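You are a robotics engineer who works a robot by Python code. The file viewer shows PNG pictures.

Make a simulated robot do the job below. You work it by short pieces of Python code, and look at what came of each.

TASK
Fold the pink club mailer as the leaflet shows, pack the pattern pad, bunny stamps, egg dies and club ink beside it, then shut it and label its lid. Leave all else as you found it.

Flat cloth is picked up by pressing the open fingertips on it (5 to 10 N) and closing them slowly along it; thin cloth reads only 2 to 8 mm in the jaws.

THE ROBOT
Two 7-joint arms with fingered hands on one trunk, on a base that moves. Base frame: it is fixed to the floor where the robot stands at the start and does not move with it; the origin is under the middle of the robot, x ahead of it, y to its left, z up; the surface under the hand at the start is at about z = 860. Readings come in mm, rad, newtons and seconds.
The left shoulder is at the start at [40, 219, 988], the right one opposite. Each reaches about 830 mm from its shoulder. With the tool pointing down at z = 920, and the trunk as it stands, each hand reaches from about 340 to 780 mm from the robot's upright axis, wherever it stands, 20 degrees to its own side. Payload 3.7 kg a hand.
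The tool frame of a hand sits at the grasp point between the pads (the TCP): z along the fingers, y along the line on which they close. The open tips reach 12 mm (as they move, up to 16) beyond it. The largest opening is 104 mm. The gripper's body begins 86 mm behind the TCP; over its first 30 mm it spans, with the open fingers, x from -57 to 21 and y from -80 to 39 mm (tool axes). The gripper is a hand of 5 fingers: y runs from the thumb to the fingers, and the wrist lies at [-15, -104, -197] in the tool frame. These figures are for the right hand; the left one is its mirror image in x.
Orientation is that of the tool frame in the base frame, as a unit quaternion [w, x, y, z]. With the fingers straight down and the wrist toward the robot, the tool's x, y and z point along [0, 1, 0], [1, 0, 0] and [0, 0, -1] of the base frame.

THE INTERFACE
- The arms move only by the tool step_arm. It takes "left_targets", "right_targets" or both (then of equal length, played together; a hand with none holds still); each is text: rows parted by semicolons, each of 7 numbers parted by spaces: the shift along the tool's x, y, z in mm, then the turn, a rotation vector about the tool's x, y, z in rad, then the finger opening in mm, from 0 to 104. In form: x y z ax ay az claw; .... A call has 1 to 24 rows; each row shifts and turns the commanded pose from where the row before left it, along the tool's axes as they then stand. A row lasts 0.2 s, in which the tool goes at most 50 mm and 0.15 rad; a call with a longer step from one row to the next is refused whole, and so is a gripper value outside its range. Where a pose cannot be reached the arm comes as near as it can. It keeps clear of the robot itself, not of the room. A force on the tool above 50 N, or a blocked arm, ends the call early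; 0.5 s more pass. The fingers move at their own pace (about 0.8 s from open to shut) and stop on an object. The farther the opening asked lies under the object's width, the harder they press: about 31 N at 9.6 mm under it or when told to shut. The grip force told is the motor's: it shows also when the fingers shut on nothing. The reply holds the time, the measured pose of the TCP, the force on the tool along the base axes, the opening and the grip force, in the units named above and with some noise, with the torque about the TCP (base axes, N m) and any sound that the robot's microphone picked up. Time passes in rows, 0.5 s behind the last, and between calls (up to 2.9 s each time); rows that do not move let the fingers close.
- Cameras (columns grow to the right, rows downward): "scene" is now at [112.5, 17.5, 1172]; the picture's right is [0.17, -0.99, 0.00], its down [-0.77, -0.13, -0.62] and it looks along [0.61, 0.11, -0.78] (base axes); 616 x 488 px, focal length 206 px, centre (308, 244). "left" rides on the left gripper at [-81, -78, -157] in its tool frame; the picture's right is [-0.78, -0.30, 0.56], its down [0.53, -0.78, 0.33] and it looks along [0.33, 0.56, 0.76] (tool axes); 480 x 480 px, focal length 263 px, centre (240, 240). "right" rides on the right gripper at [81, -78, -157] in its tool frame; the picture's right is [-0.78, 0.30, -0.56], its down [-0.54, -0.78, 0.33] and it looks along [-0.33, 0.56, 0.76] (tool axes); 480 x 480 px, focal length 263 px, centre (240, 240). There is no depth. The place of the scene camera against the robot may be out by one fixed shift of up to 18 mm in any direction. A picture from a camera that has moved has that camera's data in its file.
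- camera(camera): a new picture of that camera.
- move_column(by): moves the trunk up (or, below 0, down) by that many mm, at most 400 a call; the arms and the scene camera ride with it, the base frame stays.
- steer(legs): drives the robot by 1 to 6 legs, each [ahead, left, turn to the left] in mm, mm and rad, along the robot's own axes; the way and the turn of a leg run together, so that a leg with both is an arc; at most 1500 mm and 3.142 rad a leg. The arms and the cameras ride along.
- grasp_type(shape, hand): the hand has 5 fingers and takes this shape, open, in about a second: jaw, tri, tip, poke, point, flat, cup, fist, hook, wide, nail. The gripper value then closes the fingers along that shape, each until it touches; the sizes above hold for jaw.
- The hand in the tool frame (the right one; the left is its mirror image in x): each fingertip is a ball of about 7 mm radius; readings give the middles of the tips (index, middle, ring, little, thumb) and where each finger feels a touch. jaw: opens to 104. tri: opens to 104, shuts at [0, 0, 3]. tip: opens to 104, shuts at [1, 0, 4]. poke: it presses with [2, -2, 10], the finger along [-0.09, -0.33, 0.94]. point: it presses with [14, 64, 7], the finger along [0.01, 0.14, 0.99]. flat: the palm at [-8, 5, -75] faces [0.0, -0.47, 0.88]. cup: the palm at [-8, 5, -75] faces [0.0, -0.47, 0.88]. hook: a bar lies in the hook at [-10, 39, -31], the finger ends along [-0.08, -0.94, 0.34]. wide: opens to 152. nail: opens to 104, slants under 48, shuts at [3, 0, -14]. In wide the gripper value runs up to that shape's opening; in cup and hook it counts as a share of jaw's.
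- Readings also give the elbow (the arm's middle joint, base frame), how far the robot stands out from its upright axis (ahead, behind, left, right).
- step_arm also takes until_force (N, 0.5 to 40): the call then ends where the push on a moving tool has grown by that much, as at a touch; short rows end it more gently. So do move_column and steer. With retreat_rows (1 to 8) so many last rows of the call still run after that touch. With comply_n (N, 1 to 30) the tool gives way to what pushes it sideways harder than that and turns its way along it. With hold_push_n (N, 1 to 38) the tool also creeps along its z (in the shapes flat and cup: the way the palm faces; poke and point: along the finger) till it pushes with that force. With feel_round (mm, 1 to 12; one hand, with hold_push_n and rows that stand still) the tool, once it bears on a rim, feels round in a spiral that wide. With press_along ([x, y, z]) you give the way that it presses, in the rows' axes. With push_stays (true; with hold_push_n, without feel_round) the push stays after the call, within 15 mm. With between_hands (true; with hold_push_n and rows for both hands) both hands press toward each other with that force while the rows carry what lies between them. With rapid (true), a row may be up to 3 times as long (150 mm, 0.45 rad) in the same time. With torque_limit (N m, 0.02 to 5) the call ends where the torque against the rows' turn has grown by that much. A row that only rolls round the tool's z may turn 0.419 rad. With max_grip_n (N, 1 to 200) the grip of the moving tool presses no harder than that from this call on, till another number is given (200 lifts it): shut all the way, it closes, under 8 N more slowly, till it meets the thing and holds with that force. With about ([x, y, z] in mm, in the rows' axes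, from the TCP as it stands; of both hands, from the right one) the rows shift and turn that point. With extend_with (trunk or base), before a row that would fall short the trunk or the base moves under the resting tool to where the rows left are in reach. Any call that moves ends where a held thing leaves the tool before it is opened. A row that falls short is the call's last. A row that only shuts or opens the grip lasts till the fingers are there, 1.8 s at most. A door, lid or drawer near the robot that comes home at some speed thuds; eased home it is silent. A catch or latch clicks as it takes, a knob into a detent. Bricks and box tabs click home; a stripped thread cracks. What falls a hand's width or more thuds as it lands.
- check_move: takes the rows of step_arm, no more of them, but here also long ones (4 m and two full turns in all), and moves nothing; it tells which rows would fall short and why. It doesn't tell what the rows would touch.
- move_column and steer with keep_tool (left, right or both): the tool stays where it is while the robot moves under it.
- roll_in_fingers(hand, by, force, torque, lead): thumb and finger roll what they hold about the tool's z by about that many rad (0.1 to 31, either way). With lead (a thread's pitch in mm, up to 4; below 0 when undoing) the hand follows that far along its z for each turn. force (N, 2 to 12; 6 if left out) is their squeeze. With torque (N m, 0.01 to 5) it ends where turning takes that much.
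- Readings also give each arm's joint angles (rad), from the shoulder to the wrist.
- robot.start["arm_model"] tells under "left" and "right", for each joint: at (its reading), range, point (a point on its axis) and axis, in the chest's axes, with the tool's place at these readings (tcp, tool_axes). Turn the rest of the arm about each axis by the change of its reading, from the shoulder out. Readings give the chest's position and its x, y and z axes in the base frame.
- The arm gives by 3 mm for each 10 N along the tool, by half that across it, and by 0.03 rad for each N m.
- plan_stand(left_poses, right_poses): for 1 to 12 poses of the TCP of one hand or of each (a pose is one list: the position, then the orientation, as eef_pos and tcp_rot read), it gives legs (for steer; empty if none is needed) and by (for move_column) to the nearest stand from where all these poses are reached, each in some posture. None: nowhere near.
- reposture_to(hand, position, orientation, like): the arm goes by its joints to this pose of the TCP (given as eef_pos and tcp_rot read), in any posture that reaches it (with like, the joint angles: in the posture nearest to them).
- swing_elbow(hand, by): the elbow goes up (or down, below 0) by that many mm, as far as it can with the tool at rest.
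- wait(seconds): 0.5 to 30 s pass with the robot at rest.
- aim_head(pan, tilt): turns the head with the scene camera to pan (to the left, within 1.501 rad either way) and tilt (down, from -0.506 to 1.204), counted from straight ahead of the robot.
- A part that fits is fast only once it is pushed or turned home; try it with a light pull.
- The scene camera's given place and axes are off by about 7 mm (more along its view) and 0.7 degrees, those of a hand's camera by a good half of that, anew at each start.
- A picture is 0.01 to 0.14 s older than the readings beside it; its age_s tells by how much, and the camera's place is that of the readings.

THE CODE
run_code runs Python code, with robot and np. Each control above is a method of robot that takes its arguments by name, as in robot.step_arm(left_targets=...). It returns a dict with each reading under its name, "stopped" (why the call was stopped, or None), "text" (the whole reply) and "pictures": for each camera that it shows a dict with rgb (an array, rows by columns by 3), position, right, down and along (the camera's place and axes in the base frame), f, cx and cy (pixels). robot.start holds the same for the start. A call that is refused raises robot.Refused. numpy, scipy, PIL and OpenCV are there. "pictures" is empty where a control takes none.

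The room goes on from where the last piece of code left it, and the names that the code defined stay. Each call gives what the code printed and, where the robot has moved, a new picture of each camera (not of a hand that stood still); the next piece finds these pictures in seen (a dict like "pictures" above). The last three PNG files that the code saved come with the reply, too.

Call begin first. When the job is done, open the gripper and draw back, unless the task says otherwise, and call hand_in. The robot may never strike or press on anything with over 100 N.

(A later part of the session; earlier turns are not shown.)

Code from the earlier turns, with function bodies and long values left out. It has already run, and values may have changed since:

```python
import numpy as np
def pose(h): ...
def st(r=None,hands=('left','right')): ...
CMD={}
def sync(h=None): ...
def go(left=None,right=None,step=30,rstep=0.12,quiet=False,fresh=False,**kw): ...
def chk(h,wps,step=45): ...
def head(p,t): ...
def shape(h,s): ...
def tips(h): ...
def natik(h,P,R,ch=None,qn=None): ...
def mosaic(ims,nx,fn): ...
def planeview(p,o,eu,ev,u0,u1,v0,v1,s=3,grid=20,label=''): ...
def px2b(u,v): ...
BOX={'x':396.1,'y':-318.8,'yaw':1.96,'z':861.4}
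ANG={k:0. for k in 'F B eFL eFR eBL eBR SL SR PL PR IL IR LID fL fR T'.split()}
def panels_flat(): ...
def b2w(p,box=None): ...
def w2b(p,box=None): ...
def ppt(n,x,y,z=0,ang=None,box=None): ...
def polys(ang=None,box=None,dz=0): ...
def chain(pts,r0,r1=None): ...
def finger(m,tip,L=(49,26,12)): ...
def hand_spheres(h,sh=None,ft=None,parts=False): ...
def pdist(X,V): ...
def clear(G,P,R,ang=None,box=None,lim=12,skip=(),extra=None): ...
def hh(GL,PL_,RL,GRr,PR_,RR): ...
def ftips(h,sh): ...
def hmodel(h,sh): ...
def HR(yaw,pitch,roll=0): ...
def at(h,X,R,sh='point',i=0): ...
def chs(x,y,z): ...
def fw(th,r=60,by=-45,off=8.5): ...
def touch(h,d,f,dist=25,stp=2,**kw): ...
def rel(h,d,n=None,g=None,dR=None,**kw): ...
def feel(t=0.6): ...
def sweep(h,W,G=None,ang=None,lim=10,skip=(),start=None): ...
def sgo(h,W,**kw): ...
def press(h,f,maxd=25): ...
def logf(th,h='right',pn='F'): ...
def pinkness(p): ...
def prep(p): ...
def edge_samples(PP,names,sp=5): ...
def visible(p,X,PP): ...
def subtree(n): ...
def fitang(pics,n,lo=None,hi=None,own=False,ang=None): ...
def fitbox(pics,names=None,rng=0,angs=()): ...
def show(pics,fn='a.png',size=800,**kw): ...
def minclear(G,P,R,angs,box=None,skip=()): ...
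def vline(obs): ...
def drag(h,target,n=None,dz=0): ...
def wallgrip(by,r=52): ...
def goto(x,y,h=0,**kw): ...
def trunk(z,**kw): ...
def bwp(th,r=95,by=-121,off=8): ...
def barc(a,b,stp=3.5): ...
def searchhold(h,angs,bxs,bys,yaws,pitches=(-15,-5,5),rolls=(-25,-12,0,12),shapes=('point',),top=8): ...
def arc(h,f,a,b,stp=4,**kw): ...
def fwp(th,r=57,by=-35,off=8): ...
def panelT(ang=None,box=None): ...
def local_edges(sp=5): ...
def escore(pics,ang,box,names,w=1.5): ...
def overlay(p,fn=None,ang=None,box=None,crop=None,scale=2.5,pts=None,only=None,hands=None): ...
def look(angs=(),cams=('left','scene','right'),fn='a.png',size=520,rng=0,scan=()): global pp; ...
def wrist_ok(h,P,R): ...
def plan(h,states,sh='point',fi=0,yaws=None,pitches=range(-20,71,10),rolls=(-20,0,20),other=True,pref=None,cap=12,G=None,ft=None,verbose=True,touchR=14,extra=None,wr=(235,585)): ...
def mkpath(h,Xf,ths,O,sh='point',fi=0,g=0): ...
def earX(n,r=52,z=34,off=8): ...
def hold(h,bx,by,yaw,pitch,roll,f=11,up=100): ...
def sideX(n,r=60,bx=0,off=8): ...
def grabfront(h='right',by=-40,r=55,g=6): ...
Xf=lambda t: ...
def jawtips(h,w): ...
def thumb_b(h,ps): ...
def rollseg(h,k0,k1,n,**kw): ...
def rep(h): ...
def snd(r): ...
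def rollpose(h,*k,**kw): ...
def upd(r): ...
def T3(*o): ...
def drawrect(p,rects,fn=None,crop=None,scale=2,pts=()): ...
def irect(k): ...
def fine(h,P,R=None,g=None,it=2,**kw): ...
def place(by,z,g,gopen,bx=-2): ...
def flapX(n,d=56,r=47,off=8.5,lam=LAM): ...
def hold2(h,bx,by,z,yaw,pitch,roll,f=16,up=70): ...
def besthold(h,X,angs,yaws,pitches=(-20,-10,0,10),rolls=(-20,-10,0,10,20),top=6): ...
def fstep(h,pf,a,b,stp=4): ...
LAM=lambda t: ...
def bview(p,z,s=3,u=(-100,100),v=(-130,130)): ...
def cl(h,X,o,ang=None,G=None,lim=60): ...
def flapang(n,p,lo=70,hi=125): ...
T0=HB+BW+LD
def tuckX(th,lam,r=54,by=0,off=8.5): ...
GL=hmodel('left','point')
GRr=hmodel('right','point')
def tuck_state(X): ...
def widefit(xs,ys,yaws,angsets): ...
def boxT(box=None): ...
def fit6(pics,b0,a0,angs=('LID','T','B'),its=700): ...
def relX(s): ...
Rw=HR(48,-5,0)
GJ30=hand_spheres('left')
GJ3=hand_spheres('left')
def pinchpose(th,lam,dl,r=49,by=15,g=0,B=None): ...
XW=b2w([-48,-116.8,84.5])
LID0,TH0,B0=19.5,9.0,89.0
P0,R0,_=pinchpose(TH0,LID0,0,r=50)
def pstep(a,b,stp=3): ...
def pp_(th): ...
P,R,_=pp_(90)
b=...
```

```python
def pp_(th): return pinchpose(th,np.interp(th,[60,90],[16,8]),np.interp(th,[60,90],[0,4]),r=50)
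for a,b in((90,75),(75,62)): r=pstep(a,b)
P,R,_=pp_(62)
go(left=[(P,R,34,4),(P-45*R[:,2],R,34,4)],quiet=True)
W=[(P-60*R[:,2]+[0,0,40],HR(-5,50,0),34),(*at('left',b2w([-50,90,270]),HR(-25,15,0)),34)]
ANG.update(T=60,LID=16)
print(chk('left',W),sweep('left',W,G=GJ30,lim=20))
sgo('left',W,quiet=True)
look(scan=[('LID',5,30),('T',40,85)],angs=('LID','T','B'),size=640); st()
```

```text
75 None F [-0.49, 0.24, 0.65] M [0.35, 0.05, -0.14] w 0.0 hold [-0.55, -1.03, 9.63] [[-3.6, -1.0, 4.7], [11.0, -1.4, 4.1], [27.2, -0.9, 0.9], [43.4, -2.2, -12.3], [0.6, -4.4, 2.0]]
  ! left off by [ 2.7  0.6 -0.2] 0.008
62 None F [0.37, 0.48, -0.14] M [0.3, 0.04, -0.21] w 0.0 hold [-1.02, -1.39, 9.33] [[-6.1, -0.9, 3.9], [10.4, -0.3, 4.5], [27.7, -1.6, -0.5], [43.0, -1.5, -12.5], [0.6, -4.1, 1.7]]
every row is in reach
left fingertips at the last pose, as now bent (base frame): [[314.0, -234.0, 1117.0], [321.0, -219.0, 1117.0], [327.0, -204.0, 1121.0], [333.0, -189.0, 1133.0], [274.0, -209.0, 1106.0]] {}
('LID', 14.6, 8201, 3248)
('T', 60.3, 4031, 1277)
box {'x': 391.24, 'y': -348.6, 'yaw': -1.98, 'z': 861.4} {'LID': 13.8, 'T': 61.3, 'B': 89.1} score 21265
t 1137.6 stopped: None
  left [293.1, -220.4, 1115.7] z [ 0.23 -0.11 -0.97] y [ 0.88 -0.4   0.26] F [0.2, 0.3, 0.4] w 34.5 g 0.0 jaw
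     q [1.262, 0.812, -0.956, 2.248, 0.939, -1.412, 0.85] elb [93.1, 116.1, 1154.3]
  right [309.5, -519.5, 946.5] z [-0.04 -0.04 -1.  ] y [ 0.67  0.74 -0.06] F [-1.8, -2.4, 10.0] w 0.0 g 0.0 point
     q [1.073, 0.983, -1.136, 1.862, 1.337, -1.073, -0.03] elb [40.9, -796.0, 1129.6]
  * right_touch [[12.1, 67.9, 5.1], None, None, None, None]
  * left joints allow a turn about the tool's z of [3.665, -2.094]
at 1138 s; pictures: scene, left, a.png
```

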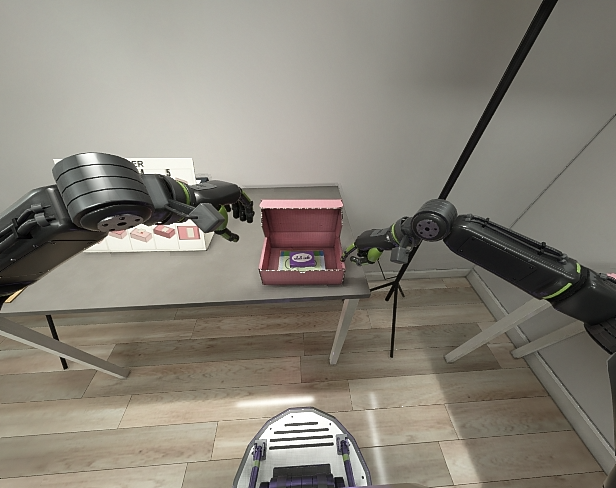

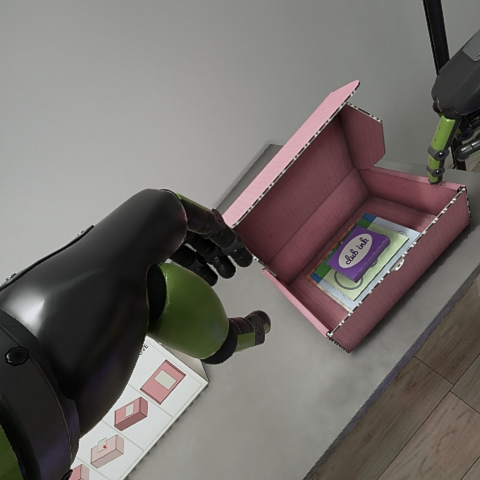

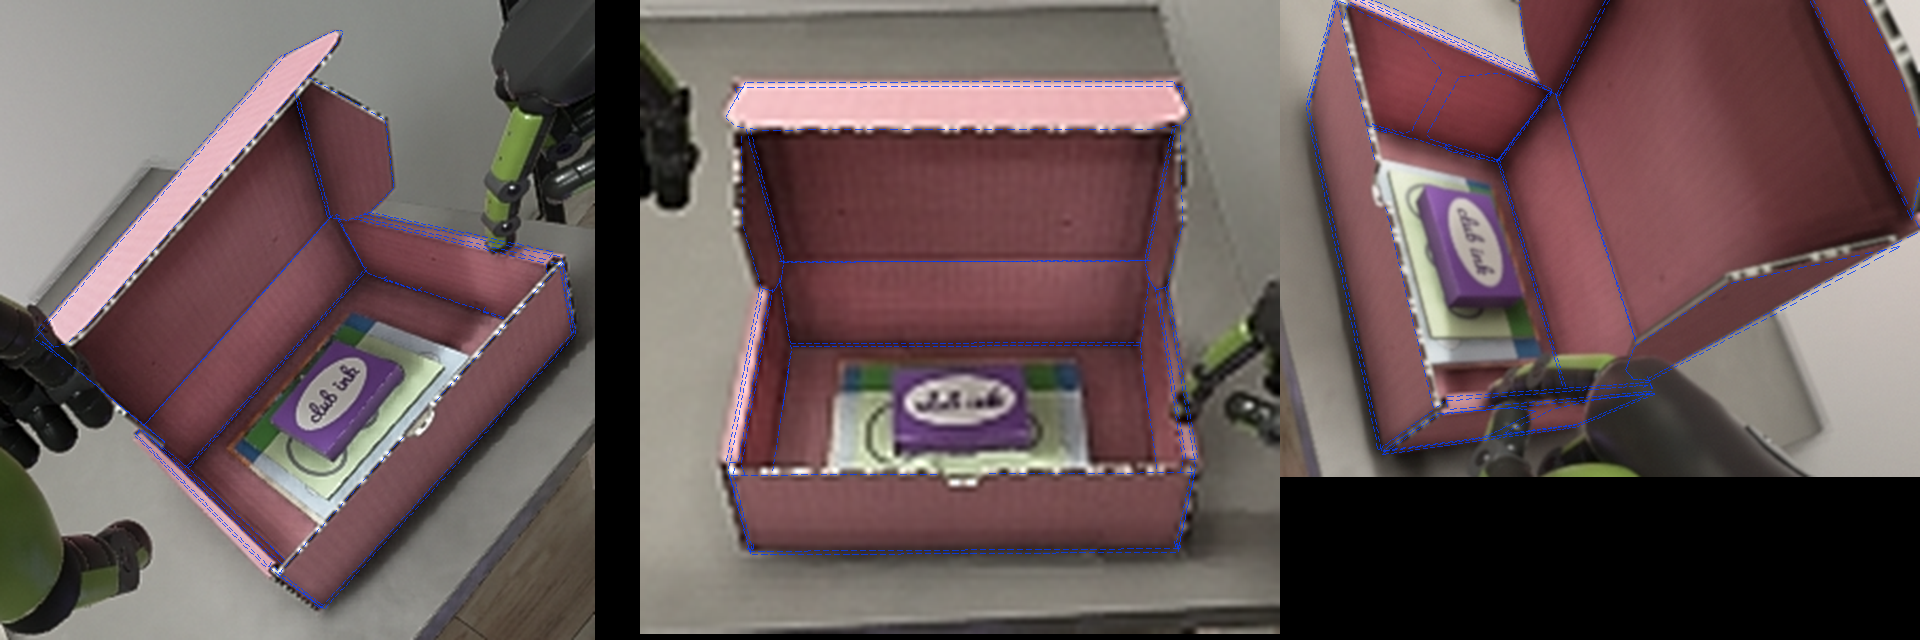

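```python
P,R=CMD['right']
go(right=[(P+[0,0,12],R,0,6),(P+[0,0,30],R,0,2),(*at('right',b2w([-70,-230,130]),HR(55,0,0)),0)],quiet=True)
shape('left','point')
go(left=[(*at('left',b2w([-110,130,270]),HR(-30,0,0)),0)],quiet=True)
goto(-68,-335,0); head(-0.03,0.85)
look(angs=('LID','T','B'),size=640,rng=4)
XS=b2w([88,-50,50])
Os=plan('right',[(XS,{'LID':l,'T':t},['B']) for l,t in((14,61),(80,100))],yaws=range(60,121,10),pitches=range(0,51,10),rolls=(-10,0,10,20,30),other=False,pref=(80,20,10),wr=(235,565),cap=14)
CL=np.array([[14,61,43],[26,72,42],[42,90,39.5],[56,104,37],[66,105,36],[76,104,35]],float)
def closeX(l,by=-40,off=8.5):
    return ppt('T',T0+np.interp(l,CL[:,0],CL[:,2]),by,-off,{'LID':l,'T':np.interp(l,CL[:,0],CL[:,1]),'B':88})
Oc=plan('left',[(closeX(l),{'LID':l,'T':t,'B':88},['T']) for l,t,_ in CL],yaws=range(-60,1,10),pitches=range(-10,61,10),rolls=(-10,0,10),other=False,pref=(-35,20,0),wr=(250,565))
for l,o in zip(CL[:,0],Oc): print(l,np.round(w2b(closeX(l))),natik('left',*at('left',closeX(l),HR(*o)))[1:])
print(natik('right',*at('right',XS,HR(*Os[0]))))
```

```text
! right off by [-3.  -0.5  0.3] 0.006
left point [[-13.4, 65.7, -1.8], [9.2, -8.0, -52.8], [24.7, -10.0, -60.1], [37.8, -10.7, -61.5], [-19.1, 33.0, -26.5]] 0.0 None
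base [-64.3, -337.7, -0.004] None
box {'x': 392.07, 'y': -349.17, 'yaw': -2.01, 'z': 861.4} {'LID': 12.9, 'T': 62.8, 'B': 89.2} score 22106
0 [100.   0.   0.] clear 1.7 LID:index wrist 567
1 [100.   0.   0.] clear 1.7 LID:index wrist 567
0 [-40.  10.   0.] clear 11.1 T:thumb wrist 319
1 [-40.  10.   0.] clear 20.1 T:thumb wrist 284
2 [-40.  10.   0.] clear 24.2 T:index wrist 257
3 [-40.  10.   0.] clear 18.5 T:index wrist 253
4 [-40.  10.   0.] clear 13.8 LID:index wrist 254
5 [-40.  10.   0.] clear 0.9 F:index wrist 260
14.0 [ 11. -40. 241.] (0.0, 0.0, 0.33)
26.0 [-23. -40. 214.] (0.0, 0.0, 0.2)
42.0 [-51. -40. 169.] (0.0, 0.0, 0.1)
56.0 [-62. -40. 130.] (0.0, 0.0, 0.09)
66.0 [-69. -40. 105.] (0.0, 0.0, 0.09)
76.0 [-73. -40.  80.] (0.0, 0.0, 0.11)
(array([ 1.196,  0.394, -1.092,  0.894,  1.728, -1.451, -1.367]), 0.0, 0.0, 0.56)
at 1146 s; pictures: scene, right, left, a.png
```

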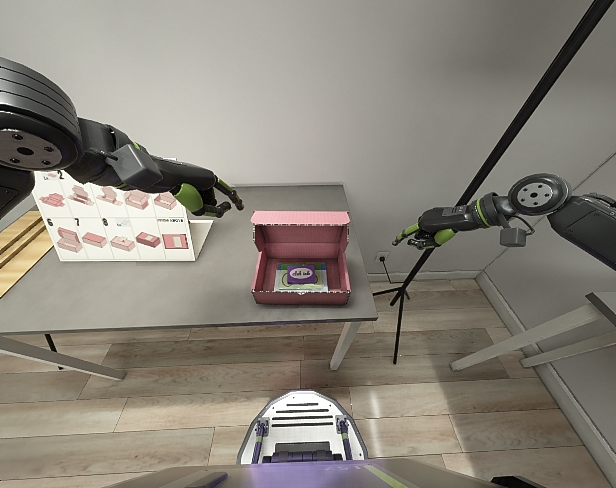

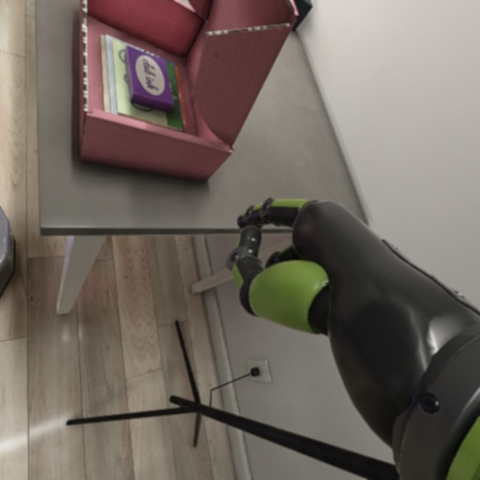

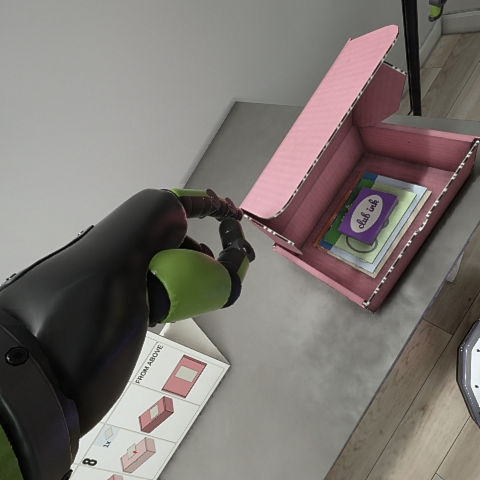

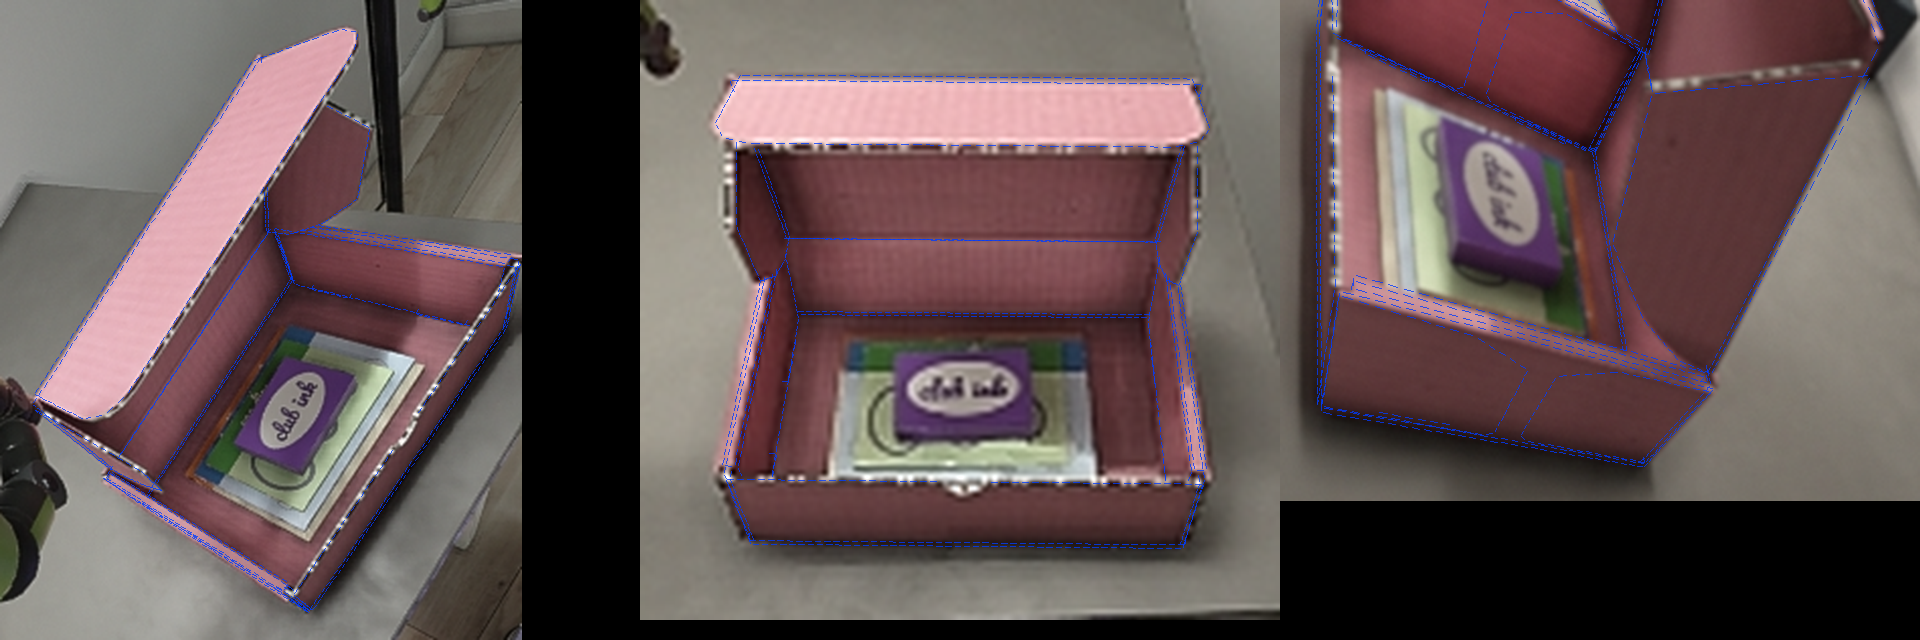

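```python
goto(-66,-335,0.12); head(-0.15,0.85)
look(angs=('LID','T','B'),size=640)
XS=b2w([88.5,-58,52]); Rs=HR(96,6,8)
print(clear(GRr,*at('right',XS,Rs),lim=14),wrist_ok('right',*at('right',XS,Rs)))
sync()
Wr=[(*at('right',b2w([60,-190,120]),HR(80,5,4)),0),(*at('right',b2w([102,-150,85]),HR(92,6,8)),0),(*at('right',b2w([99,-58,52]),Rs),0,5)]
t=chk('right',Wr); c=sweep('right',Wr,lim=20); print(t,c)
Oc=np.array([[-36,6,0],[-36,8,0],[-38,14,0],[-38,20,0],[-38,24,0],[-38,26,0]],float)
CL[0,:2]=ANG['LID'],ANG['T']
pc=mkpath('left',lambda l:closeX(l,by=-45),CL[:,0],Oc)
P,R,_=pc(CL[0,0])
Wl=[(P+[-20,20,45],R,0),(P+[0,0,8],R,0,4)]
t2=chk('left',Wl+[pc(l) for l in CL[1:,0]]); c2=sweep('left',Wl,lim=20); print(t2,c2)
for l,th,_ in CL: print(l,clear(GL,*pc(l)[:2],ang={'LID':l,'T':th,'B':88},lim=14),round(wrist_ok('left',*pc(l)[:2])),hh(GL,*pc(l)[:2],GRr,*at('right',XS,Rs)))
if t.startswith('every') and t2.startswith('every') and min(list(c.values())+list(c2.values()))>4:
    go(right=Wr,quiet=True); fine('right',at('right',XS+[1.5,0,0],Rs)[0]); go(left=Wl,quiet=True)
    look(angs=('LID','T','B'),size=640); st(); print(np.round(w2b(tips('right')[0]),1))
```

```text
base [-61.3, -336.2, 0.124] None
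box {'x': 392.21, 'y': -349.57, 'yaw': -1.98, 'z': 861.4} {'LID': 13.3, 'T': 62.8, 'B': 89.2} score 21784
{'index-B': 0.8, 'index-LID': 4.6, 'thumb-B': 3.8, 'thumb-LID': 4.1, 'thumb-eBR': 4.1, 'thumb-SR': 5.4, 'thumb-PR': 10.6, 'thumb-IR': 9.2, 'thumb-fR': 5.3} 563.9809765849781
every row is in reach
right fingertips at the last pose, as now bent (base frame): [[491.0, -412.0, 913.0], [529.0, -483.0, 958.0], [544.0, -485.0, 962.0], [557.0, -484.0, 964.0], [494.0, -445.0, 937.0]] {'index-B': 10.9, 'index-eBR': 12.5, 'index-SR': 13.7, 'index-LID': 12.9, 'index-PR': 17.5, 'index-IR': 17.5, 'index-fR': 13.2, 'thumb-B': 13.8, 'thumb-LID': 13.8, 'thumb-eBR': 14.5, 'thumb-SR': 15.2, 'thumb-PR': 19.2, 'thumb-IR': 19.5, 'thumb-fR': 15.2}
every row is in reach
left fingertips at the last pose, as now bent (base frame): [[318.0, -391.0, 942.0], [263.0, -319.0, 963.0], [269.0, -303.0, 966.0], [275.0, -292.0, 970.0], [284.0, -369.0, 952.0]] {'index-T': 9.7, 'thumb-T': 19.9}
13.3 {'index-T': -0.0} 359 142.9
26.0 {'index-T': -0.0} 316 152.1
42.0 {'index-T': -0.0} 276 156.1
56.0 {'index-T': -0.0} 267 152.0
66.0 {'index-T': -0.0} 271 151.8
76.0 {'index-F': 0.9, 'index-T': -0.0} 283 150.4
right at [ 500.2 -471.7  907. ]
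  ! left off by [1.7 3.8 1.3] 0.002
box {'x': 391.41, 'y': -348.53, 'yaw': -1.87, 'z': 861.4} {'LID': 13.4, 'T': 64.3, 'B': 88.5} score 16545
t 1156.9 stopped: None
  left [362.3, -342.9, 1104.2] z [ 0.08 -0.06 -0.99] y [ 0.81 -0.58  0.1 ] F [-0.1, 0.3, -0.3] w 0.0 g 0.1 point
     q [1.424, 0.326, -1.136, 2.025, 1.031, -1.484, 0.827] elb [241.1, 8.9, 1174.8]
  right [500.8, -472.6, 905.9] z [-0.14  0.09 -0.99] y [-0.09  0.99  0.1 ] F [-0.1, -0.2, 0.0] w 95.9 g 0.0 point
     q [1.127, 0.602, -1.054, 0.939, 1.888, -1.471, -1.3] elb [270.2, -682.5, 1103.4]
  * left joints allow a turn about the tool's z of [3.491, -2.443]
[ 91.8 -60.3  54.3]
at 1157 s; pictures: scene, right, left, a.png
```

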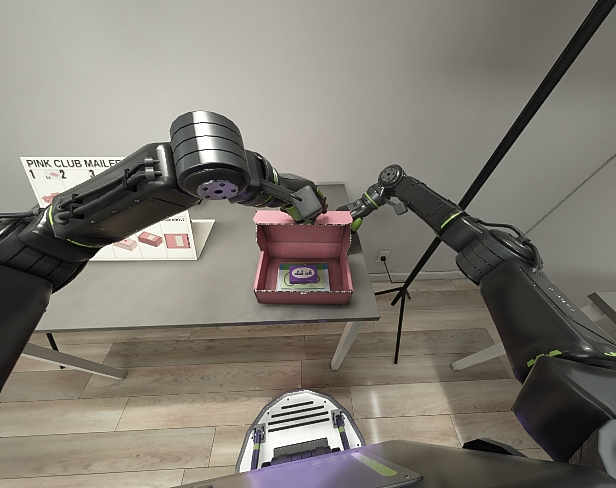

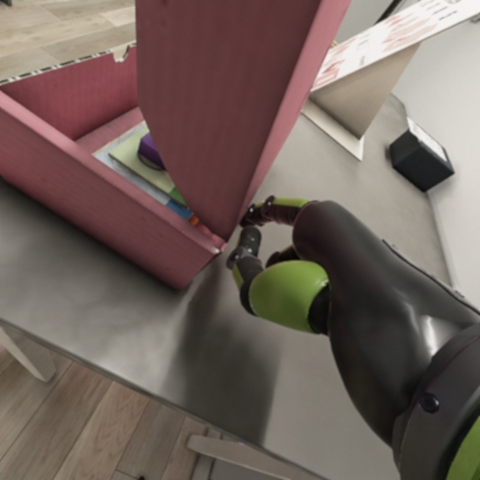

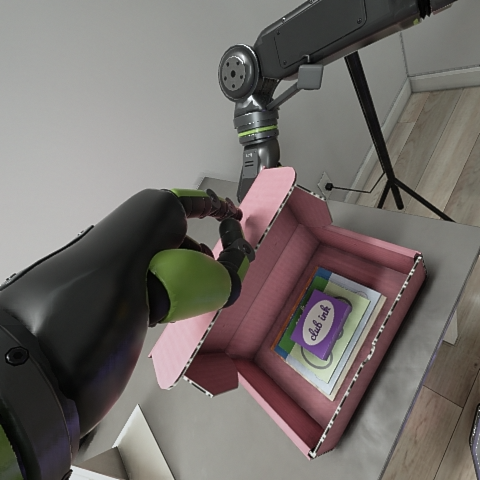

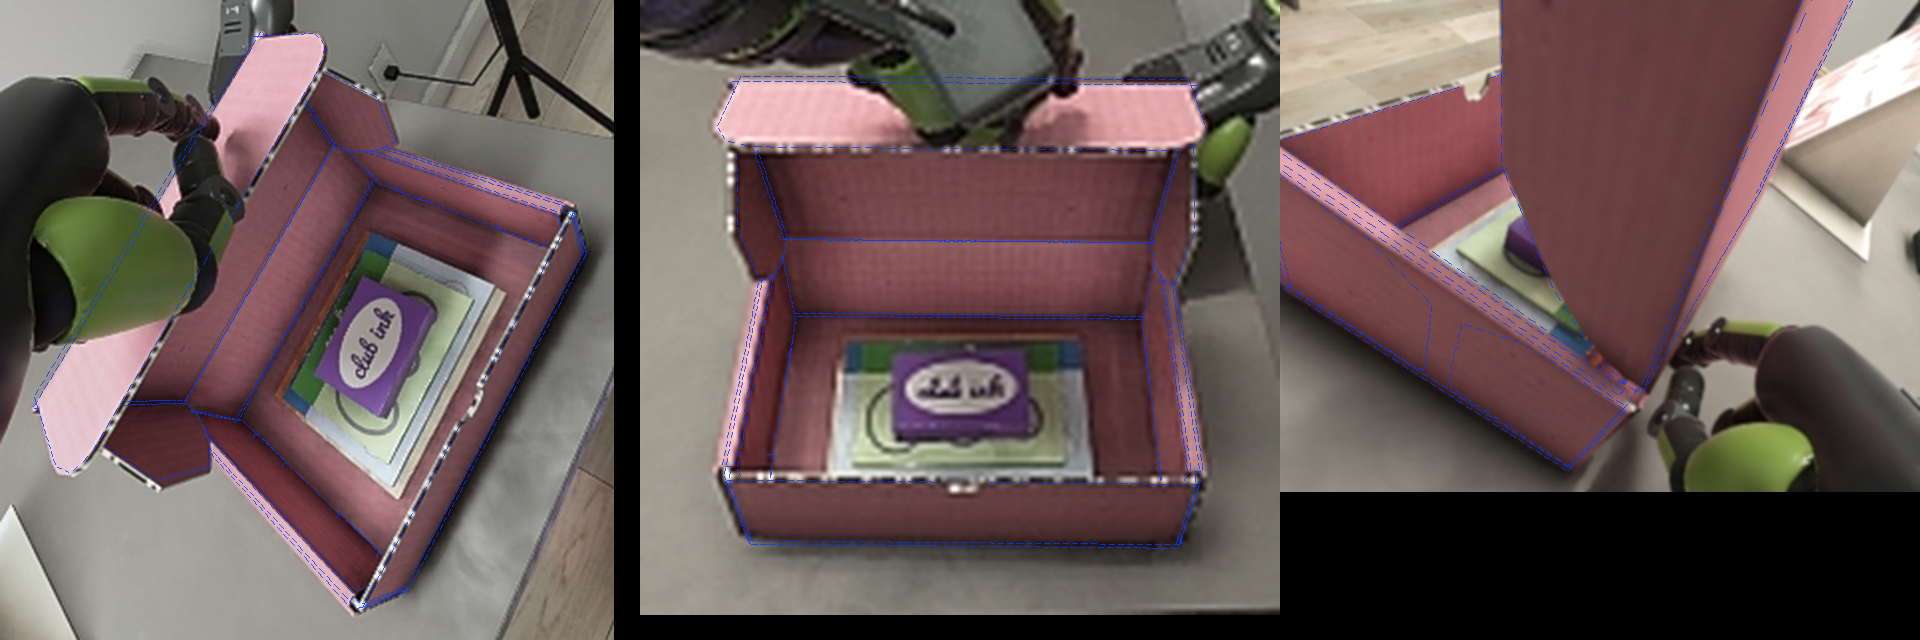

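```python
go(right=[(CMD['right'][0]+[-3,0,0],Rs,0,3)],quiet=True)
BOX.update(x=392.0,y=-348.8,yaw=-1.95)
pc=mkpath('left',lambda l:closeX(l,by=-48),CL[:,0],Oc)
go(left=[(*pc(CL[0,0]),3)],quiet=True)
for a,b in((CL[0,0],24),(24,33),(33,42)):
    r=fstep('left',pc,a,b,stp=1.5)
    if np.linalg.norm(r['left_mean force'])>8: break
ANG.update(LID=b,T=np.interp(b,CL[:,0],CL[:,1]))
look(scan=[('LID',15,60),('T',60,110)],angs=('LID','T','B'),size=640); print(tuck_state(tips('left')[0]))
```

```text
! right off by [ 2.4  1.2 -0.3] 0.006
  ! left off by [0.  2.3 3.1] 0.006
24 None F [0.43, -0.04, 0.85] hold [0.16, -0.06, 0.35] tip [-18.4 -45.1 222.1] want [-17.7 -48.  219. ] [[-14.8, 61.1, 5.4], None, None, None, None]
33 None F [-0.61, 1.22, 2.87] hold [-0.01, -0.15, -0.31] tip [-36.6 -47.5 197.8] want [-37.6 -48.  195.3] [[-10.5, 67.6, 5.3], None, None, None, None]
  ! left off by [-1.3  1.4  2.3] 0.007
42 None F [-2.62, 0.49, 3.5] hold [0.67, 0.16, 0.57] tip [-52.7 -47.  171.8] want [-51.2 -48.  169.3] [[-10.3, 68.8, 4.4], None, None, None, None]
('LID', 43.1, 4331, 721)
('T', 91.5, 2786, 1340)
box {'x': 391.78, 'y': -348.56, 'yaw': -1.41, 'z': 861.4} {'LID': 45.2, 'T': 89.8, 'B': 87.0} score 12544
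(np.float64(83.59085909034572), np.float64(35.252601761724904), np.float64(-46.69650026507583))
at 1165 s; pictures: scene, right, left, a.png
```

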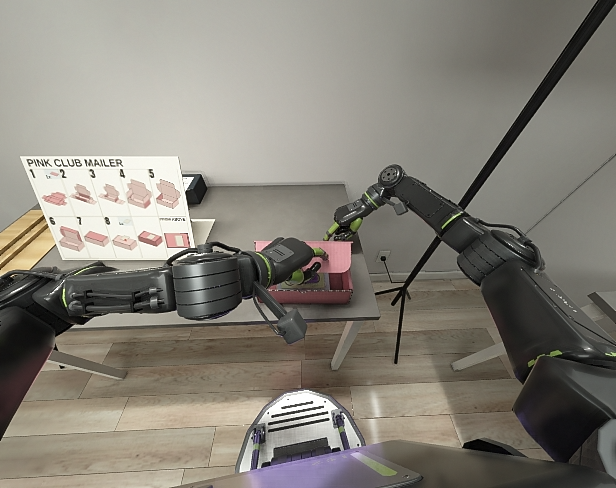

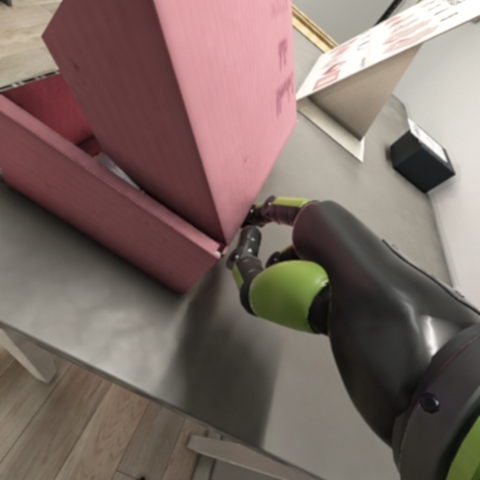

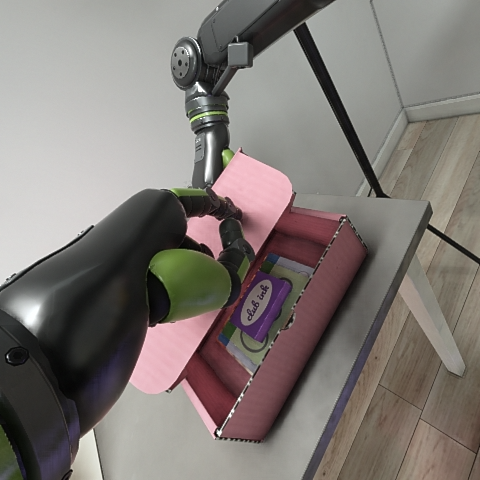

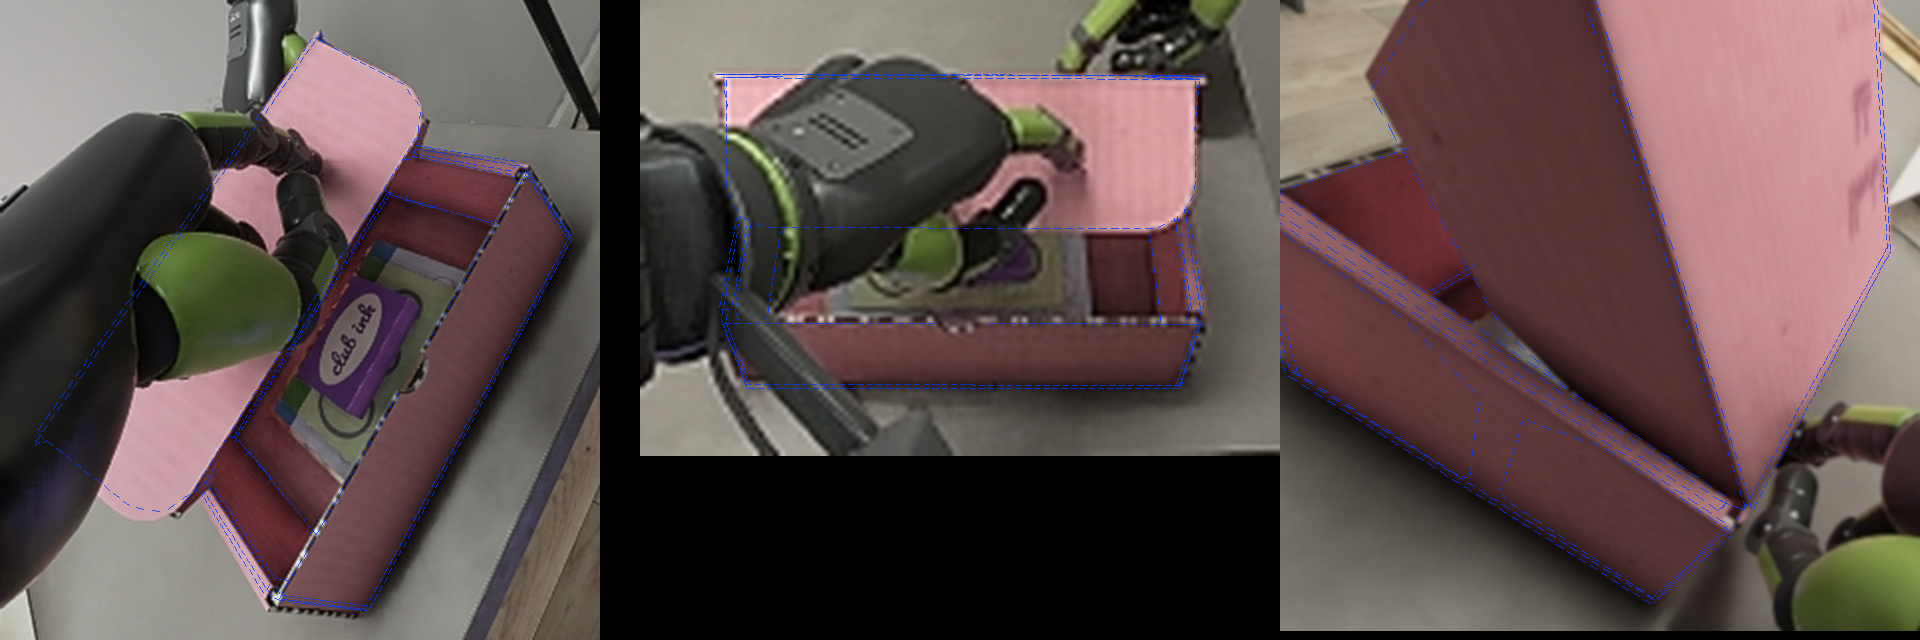

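```python
BOX.update(x=391.8,y=-348.6,yaw=-1.7)
thf,rf,byf=tuck_state(tips('left')[0]); l0=ANG['LID']; offL=CMD['left'][0]-pose('left')[0]
CL=np.array([[l0,thf,rf],[57,98,rf-1.5],[66,100,rf-2.5],[80,99,rf-4]],float)
Oc=np.array([[-38,14,0],[-38,20,0],[-38,24,0],[-38,26,0]],float)
def closeX(l,by=byf,off=8.5): return ppt('T',T0+np.interp(l,CL[:,0],CL[:,2]),by,-off,{'LID':l,'T':np.interp(l,CL[:,0],CL[:,1]),'B':87})+offL
pc=mkpath('left',closeX,CL[:,0],Oc)
print(np.round(pc(l0)[0]-CMD['left'][0],1))
for a,b in((l0,51),(51,57)):
    r=fstep('left',pc,a,b,stp=1.0)
    if np.linalg.norm(r['left_mean force'])>10: break
ANG.update(LID=b,T=102)
look(scan=[('LID',45,70),('T',85,120)],angs=('LID','T','B'),size=900,cams=('left','scene')); print(tuck_state(tips('left')[0]))
for z in(1.4,-1.4): print('tip',np.round(w2b(ppt('T',368.9,0,z)),1))
print('wall top inner',np.round(w2b(ppt('F',-150.5,0,1.4)),1))
```

```text
[ 0.6 -0.4 -1. ]
  ! left off by [-0.3  0.   3.3] 0.007
51 None F [-3.44, 0.45, 3.32] hold [2.04, -0.37, -0.04] tip [-57.7 -47.6 155.6] want [-57.  -48.3 151.1] [[-10.2, 69.8, 4.5], None, None, None, None]
  ! left off by [-0.7 -0.4  3.2] 0.011
57 None F [-3.79, 0.3, 3.17] hold [3.1, -0.51, -0.25] tip [-63.1 -47.7 136.5] want [-61.1 -48.3 133.5] [[-10.3, 68.9, 5.4], None, None, None, None]
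('LID', 58.1, 3155, 1209)
('T', 99.2, 2311, 1153)
box {'x': 393.47, 'y': -347.65, 'yaw': -1.6, 'z': 861.4} {'LID': 56.9, 'T': 99.1, 'B': 88.0} score 9547
(np.float64(97.89283230147403), np.float64(30.972552987809294), np.float64(-48.61754663564507))
tip [-69.9  -0.   98.7]
tip [-72.5   0.   99.9]
wall top inner [-76.8   0.   72. ]
at 1169 s; pictures: scene, right, left, a.png
```

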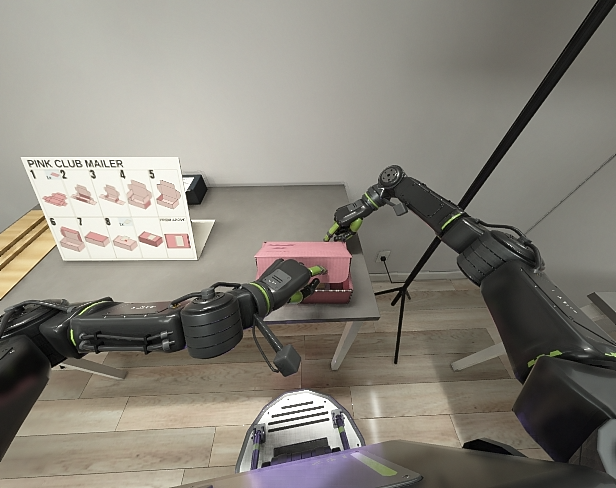

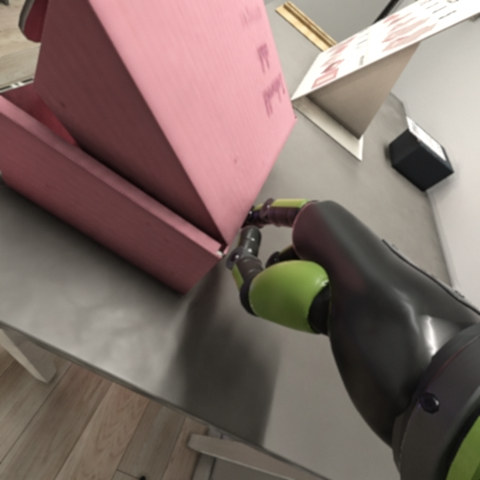

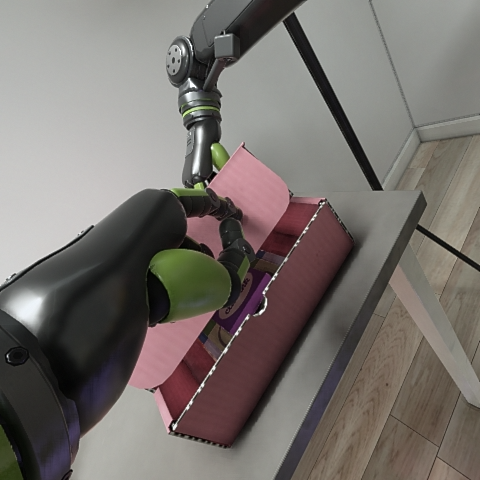

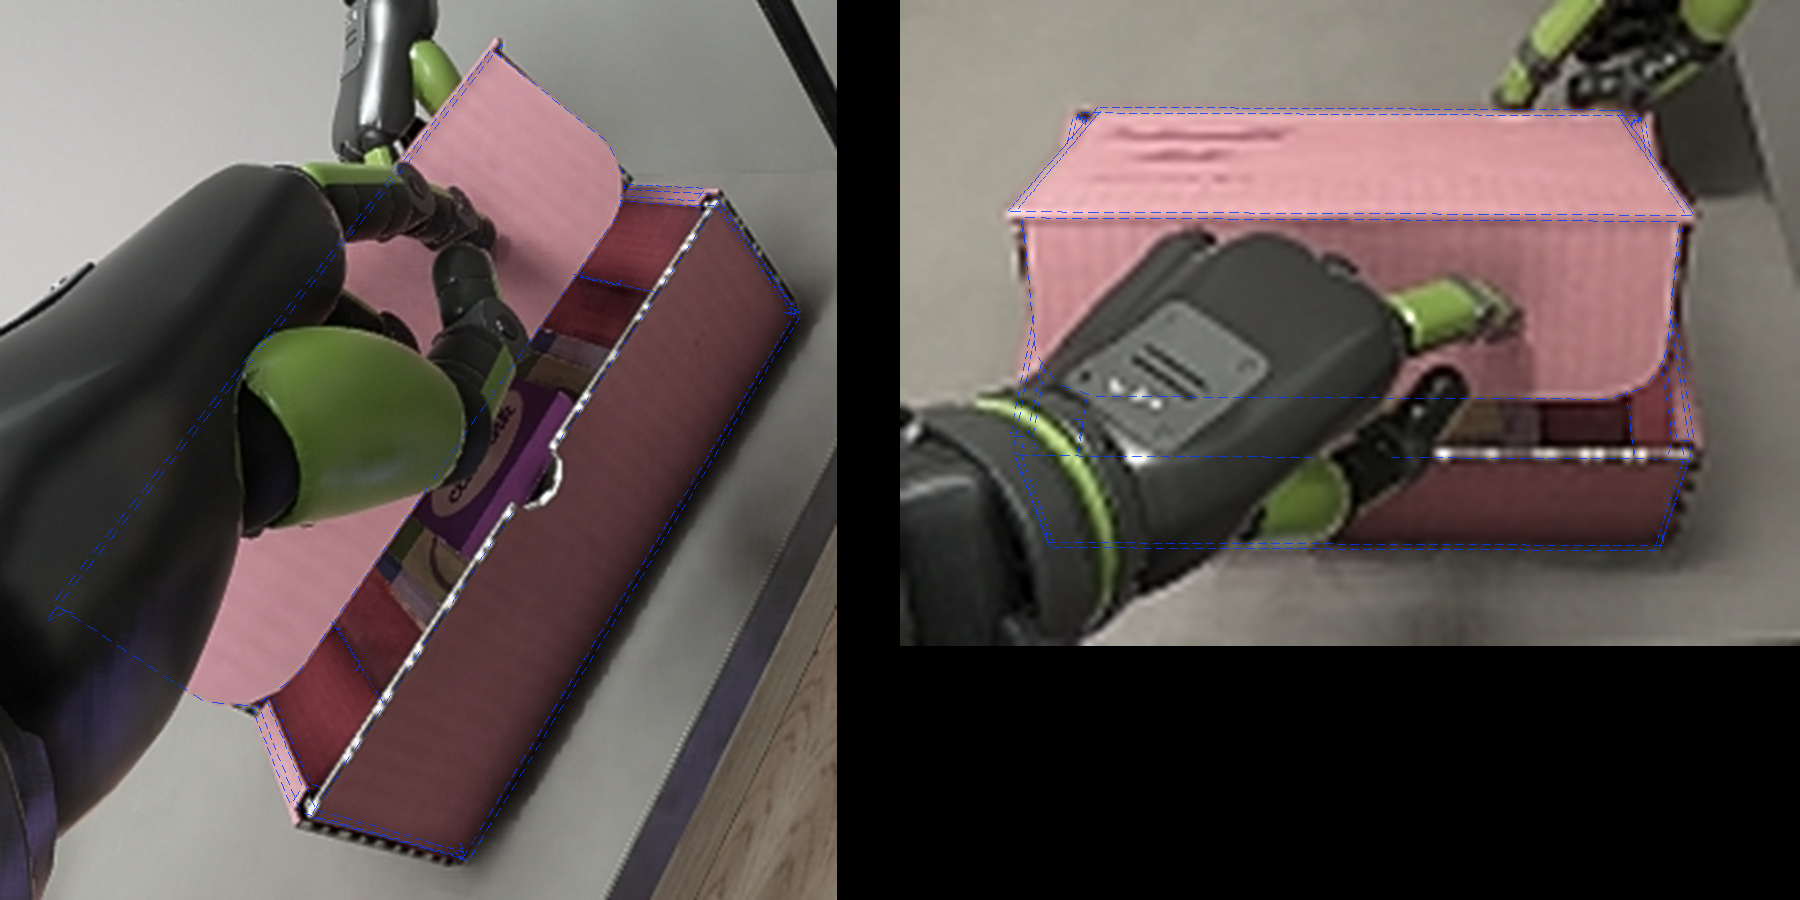

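```python
thf,rf,byf=tuck_state(tips('left')[0]); l0=ANG['LID']; offL=CMD['left'][0]-pose('left')[0]; Bc=ANG['B']
CL=np.array([[l0,thf,rf],[63,101.5,rf-0.7],[68,101.5,rf-1.5],[80,98,rf-2.5]],float)
Oc=np.array([[-38,20,0],[-38,22,0],[-38,23,0],[-38,24,0]],float)
def closeX(l,by=byf,off=8.5): return ppt('T',T0+np.interp(l,CL[:,0],CL[:,2]),by,-off,{'LID':l,'T':np.interp(l,CL[:,0],CL[:,1]),'B':Bc})+offL
pc=mkpath('left',closeX,CL[:,0],Oc)
print(np.round(pc(l0)[0]-CMD['left'][0],1))
for a,b in((l0,63),(63,66),(66,69),(69,72)):
    r=fstep('left',pc,a,b,stp=.75)
    if r['left_mean force'][2]>5 or np.linalg.norm(r['left_mean force'])>11: break
ANG.update(LID=b,T=102)
look(scan=[('LID',55,80),('T',85,120)],angs=('LID','T','B'),size=900,cams=('left','scene')); print(tuck_state(tips('left')[0]))
print('tip',np.round(w2b(ppt('T',368.9,0,-1.4)),1))
```

```text
[ 0.   1.  -0.9]
  ! left off by [-2.5 -1.6  3.5] 0.01
63 None F [-3.95, -0.81, 2.28] hold [3.4, 0.2, -0.16] tip [-69.5 -50.  119.7] want [-66.8 -48.2 116.4] [[-10.2, 68.8, 4.5], None, None, None, None]
  ! left off by [-2.1  1.3  1.3] 0.01
66 None F [-3.52, -0.28, 2.11] hold [2.76, -0.19, 0.17] tip [-71.9 -45.4 109.7] want [-69.  -48.2 109. ] [[-10.2, 69.1, 5.3], None, None, None, None]
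  ! left off by [-1.   1.3  2.7] 0.003
69 None F [-3.24, 0.3, 1.29] hold [3.15, -0.96, 0.07] tip [-73.  -45.9 103.2] want [-70.9 -48.2 101.6] [[-10.3, 68.3, 6.0], None, None, None, None]
72 None F [-2.62, 0.42, 1.63] hold [3.54, -0.32, 0.5] tip [-72.1 -48.2  96.4] want [-72.7 -48.2  94. ] [[-11.0, 69.5, 3.3], None, None, None, None]
('LID', 68.4, 2093, 901)
('T', 103.4, 1519, 769)
box {'x': 392.08, 'y': -348.98, 'yaw': -1.59, 'z': 861.4} {'LID': 67.9, 'T': 108.5, 'B': 88.9} score 8646
(np.float64(108.8768243835908), np.float64(36.80901569141182), np.float64(-46.794584902425))
tip [-65.    0.   65.7]
at 1177 s; pictures: scene, left, a.png
```

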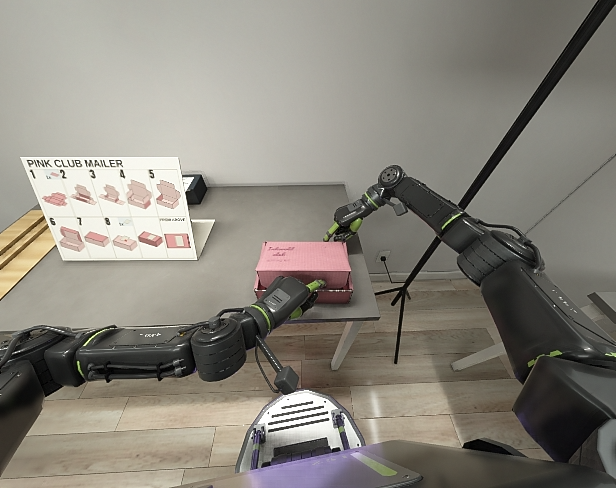

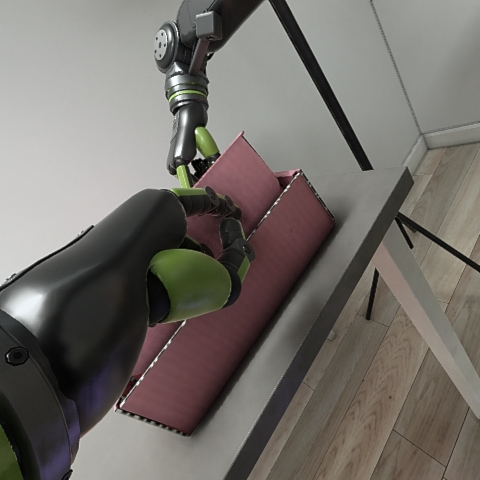

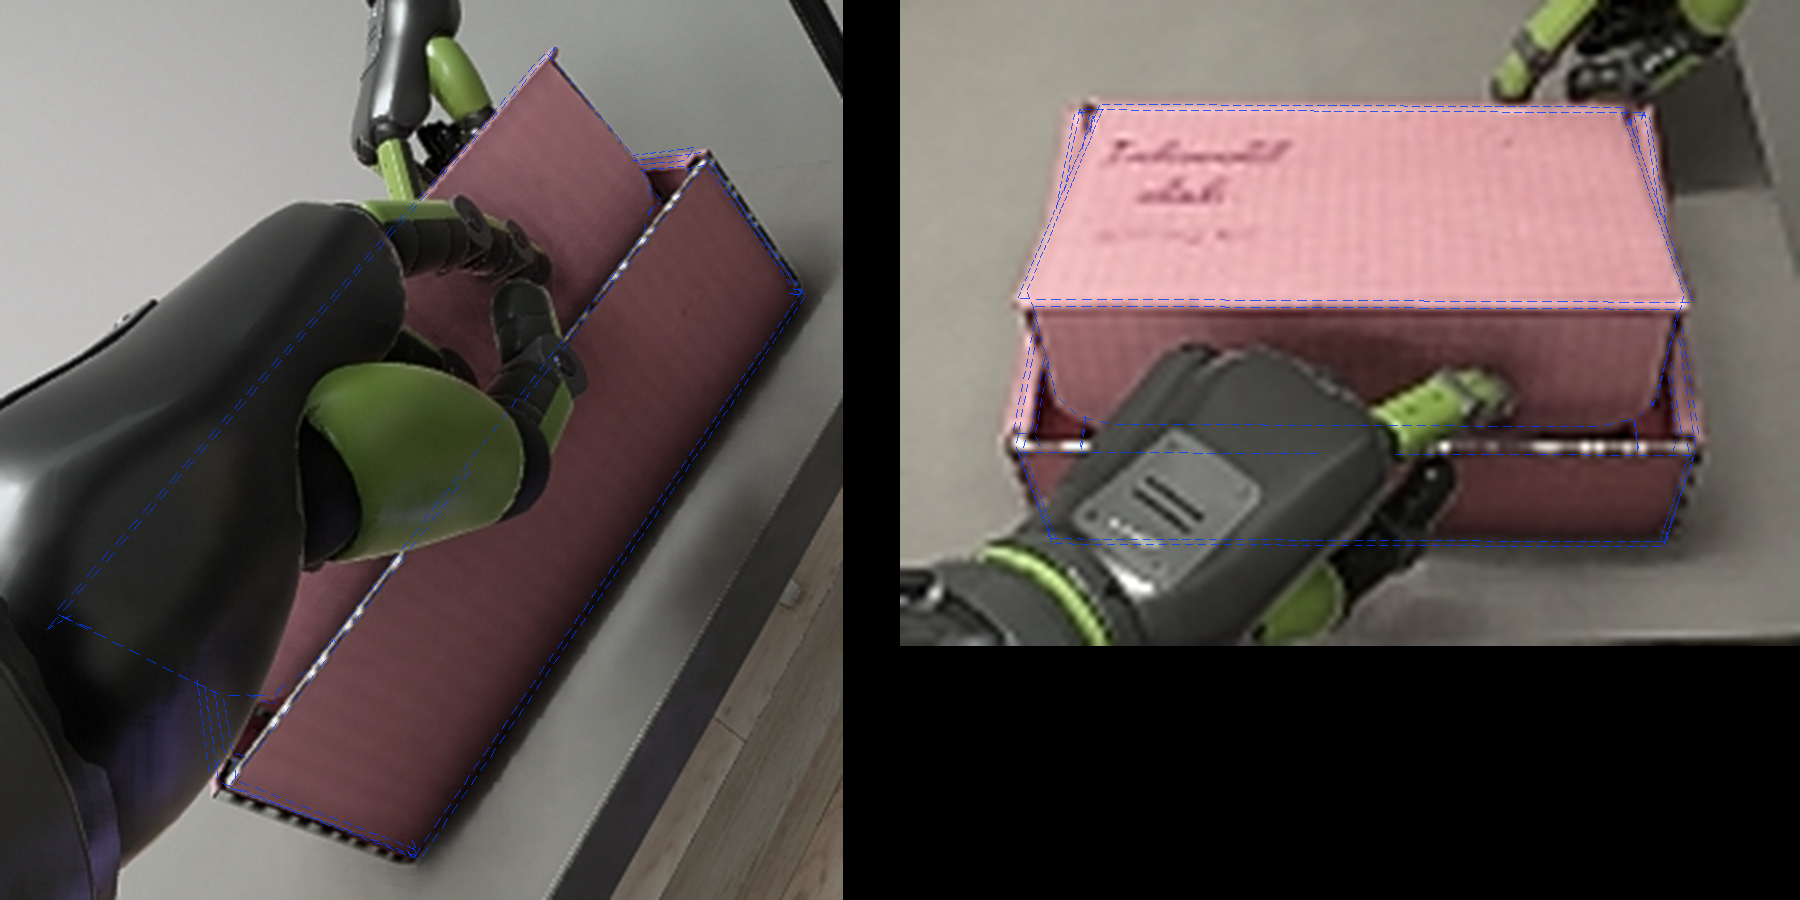

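```python
thf,rf,byf=tuck_state(tips('left')[0]); l0=ANG['LID']; Bc=ANG['B']; offL=np.zeros(3)
CL=np.array([[l0,thf,rf],[l0+2,thf-5,rf],[l0+7,thf-8,rf-0.5]],float)
Oc=np.array([[-38,23.3,0],[-38,22,0],[-38,14,0]],float)
pc=mkpath('left',closeX,CL[:,0],Oc)
offL=CMD['left'][0]-pc(l0)[0]; print(offL,[np.round(w2b(closeX(l)-offL)) for l in CL[:,0]])
for a,b in((l0,l0+2),(l0+2,l0+4),(l0+4,l0+6)):
    r=fstep('left',pc,a,b,stp=.5)
    if r['left_mean force'][2]>3.5: break
ANG.update(LID=b,T=101)
look(scan=[('LID',60,85),('T',85,120)],angs=('LID','T','B'),size=900,cams=('left','scene')); print(tuck_state(tips('left')[0]))
print('tip',np.round(w2b(ppt('T',368.9,0,-1.4)),1))
```

```text
[-1.879  1.854 -2.339] [array([-69., -49.,  96.]), array([-73., -49.,  92.]), array([-76., -49.,  80.])]
69.9 None F [-1.93, 0.34, 0.91] hold [2.51, -0.33, 0.03] tip [-75.3 -44.3  90.4] want [-75.2 -46.8  89.7] [[-9.7, 66.7, 6.1], None, None, None, None]
71.9 None F [-1.92, -0.17, 1.03] hold [2.87, 0.05, -0.11] tip [-77.1 -44.9  87.1] want [-76.5 -46.8  84.8] [[-9.5, 68.4, 5.3], None, None, None, None]
73.9 None F [-1.66, 0.5, 0.85] hold [2.45, -0.35, -0.23] tip [-79.3 -46.1  81.2] want [-77.6 -46.8  79.9] [[-9.9, 67.3, 5.3], None, None, None, None]
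('LID', 70.2, 1761, 729)
('T', 116.5, 1399, 904)
box {'x': 392.54, 'y': -348.54, 'yaw': -1.61, 'z': 861.4} {'LID': 70.2, 'T': 116.9, 'B': 89.1} score 7669
(np.float64(99.70724430724513), np.float64(47.87977264773104), np.float64(-46.606543629254084))
tip [-55.   -0.   59.5]
at 1182 s; pictures: scene, right, left, a.png
```

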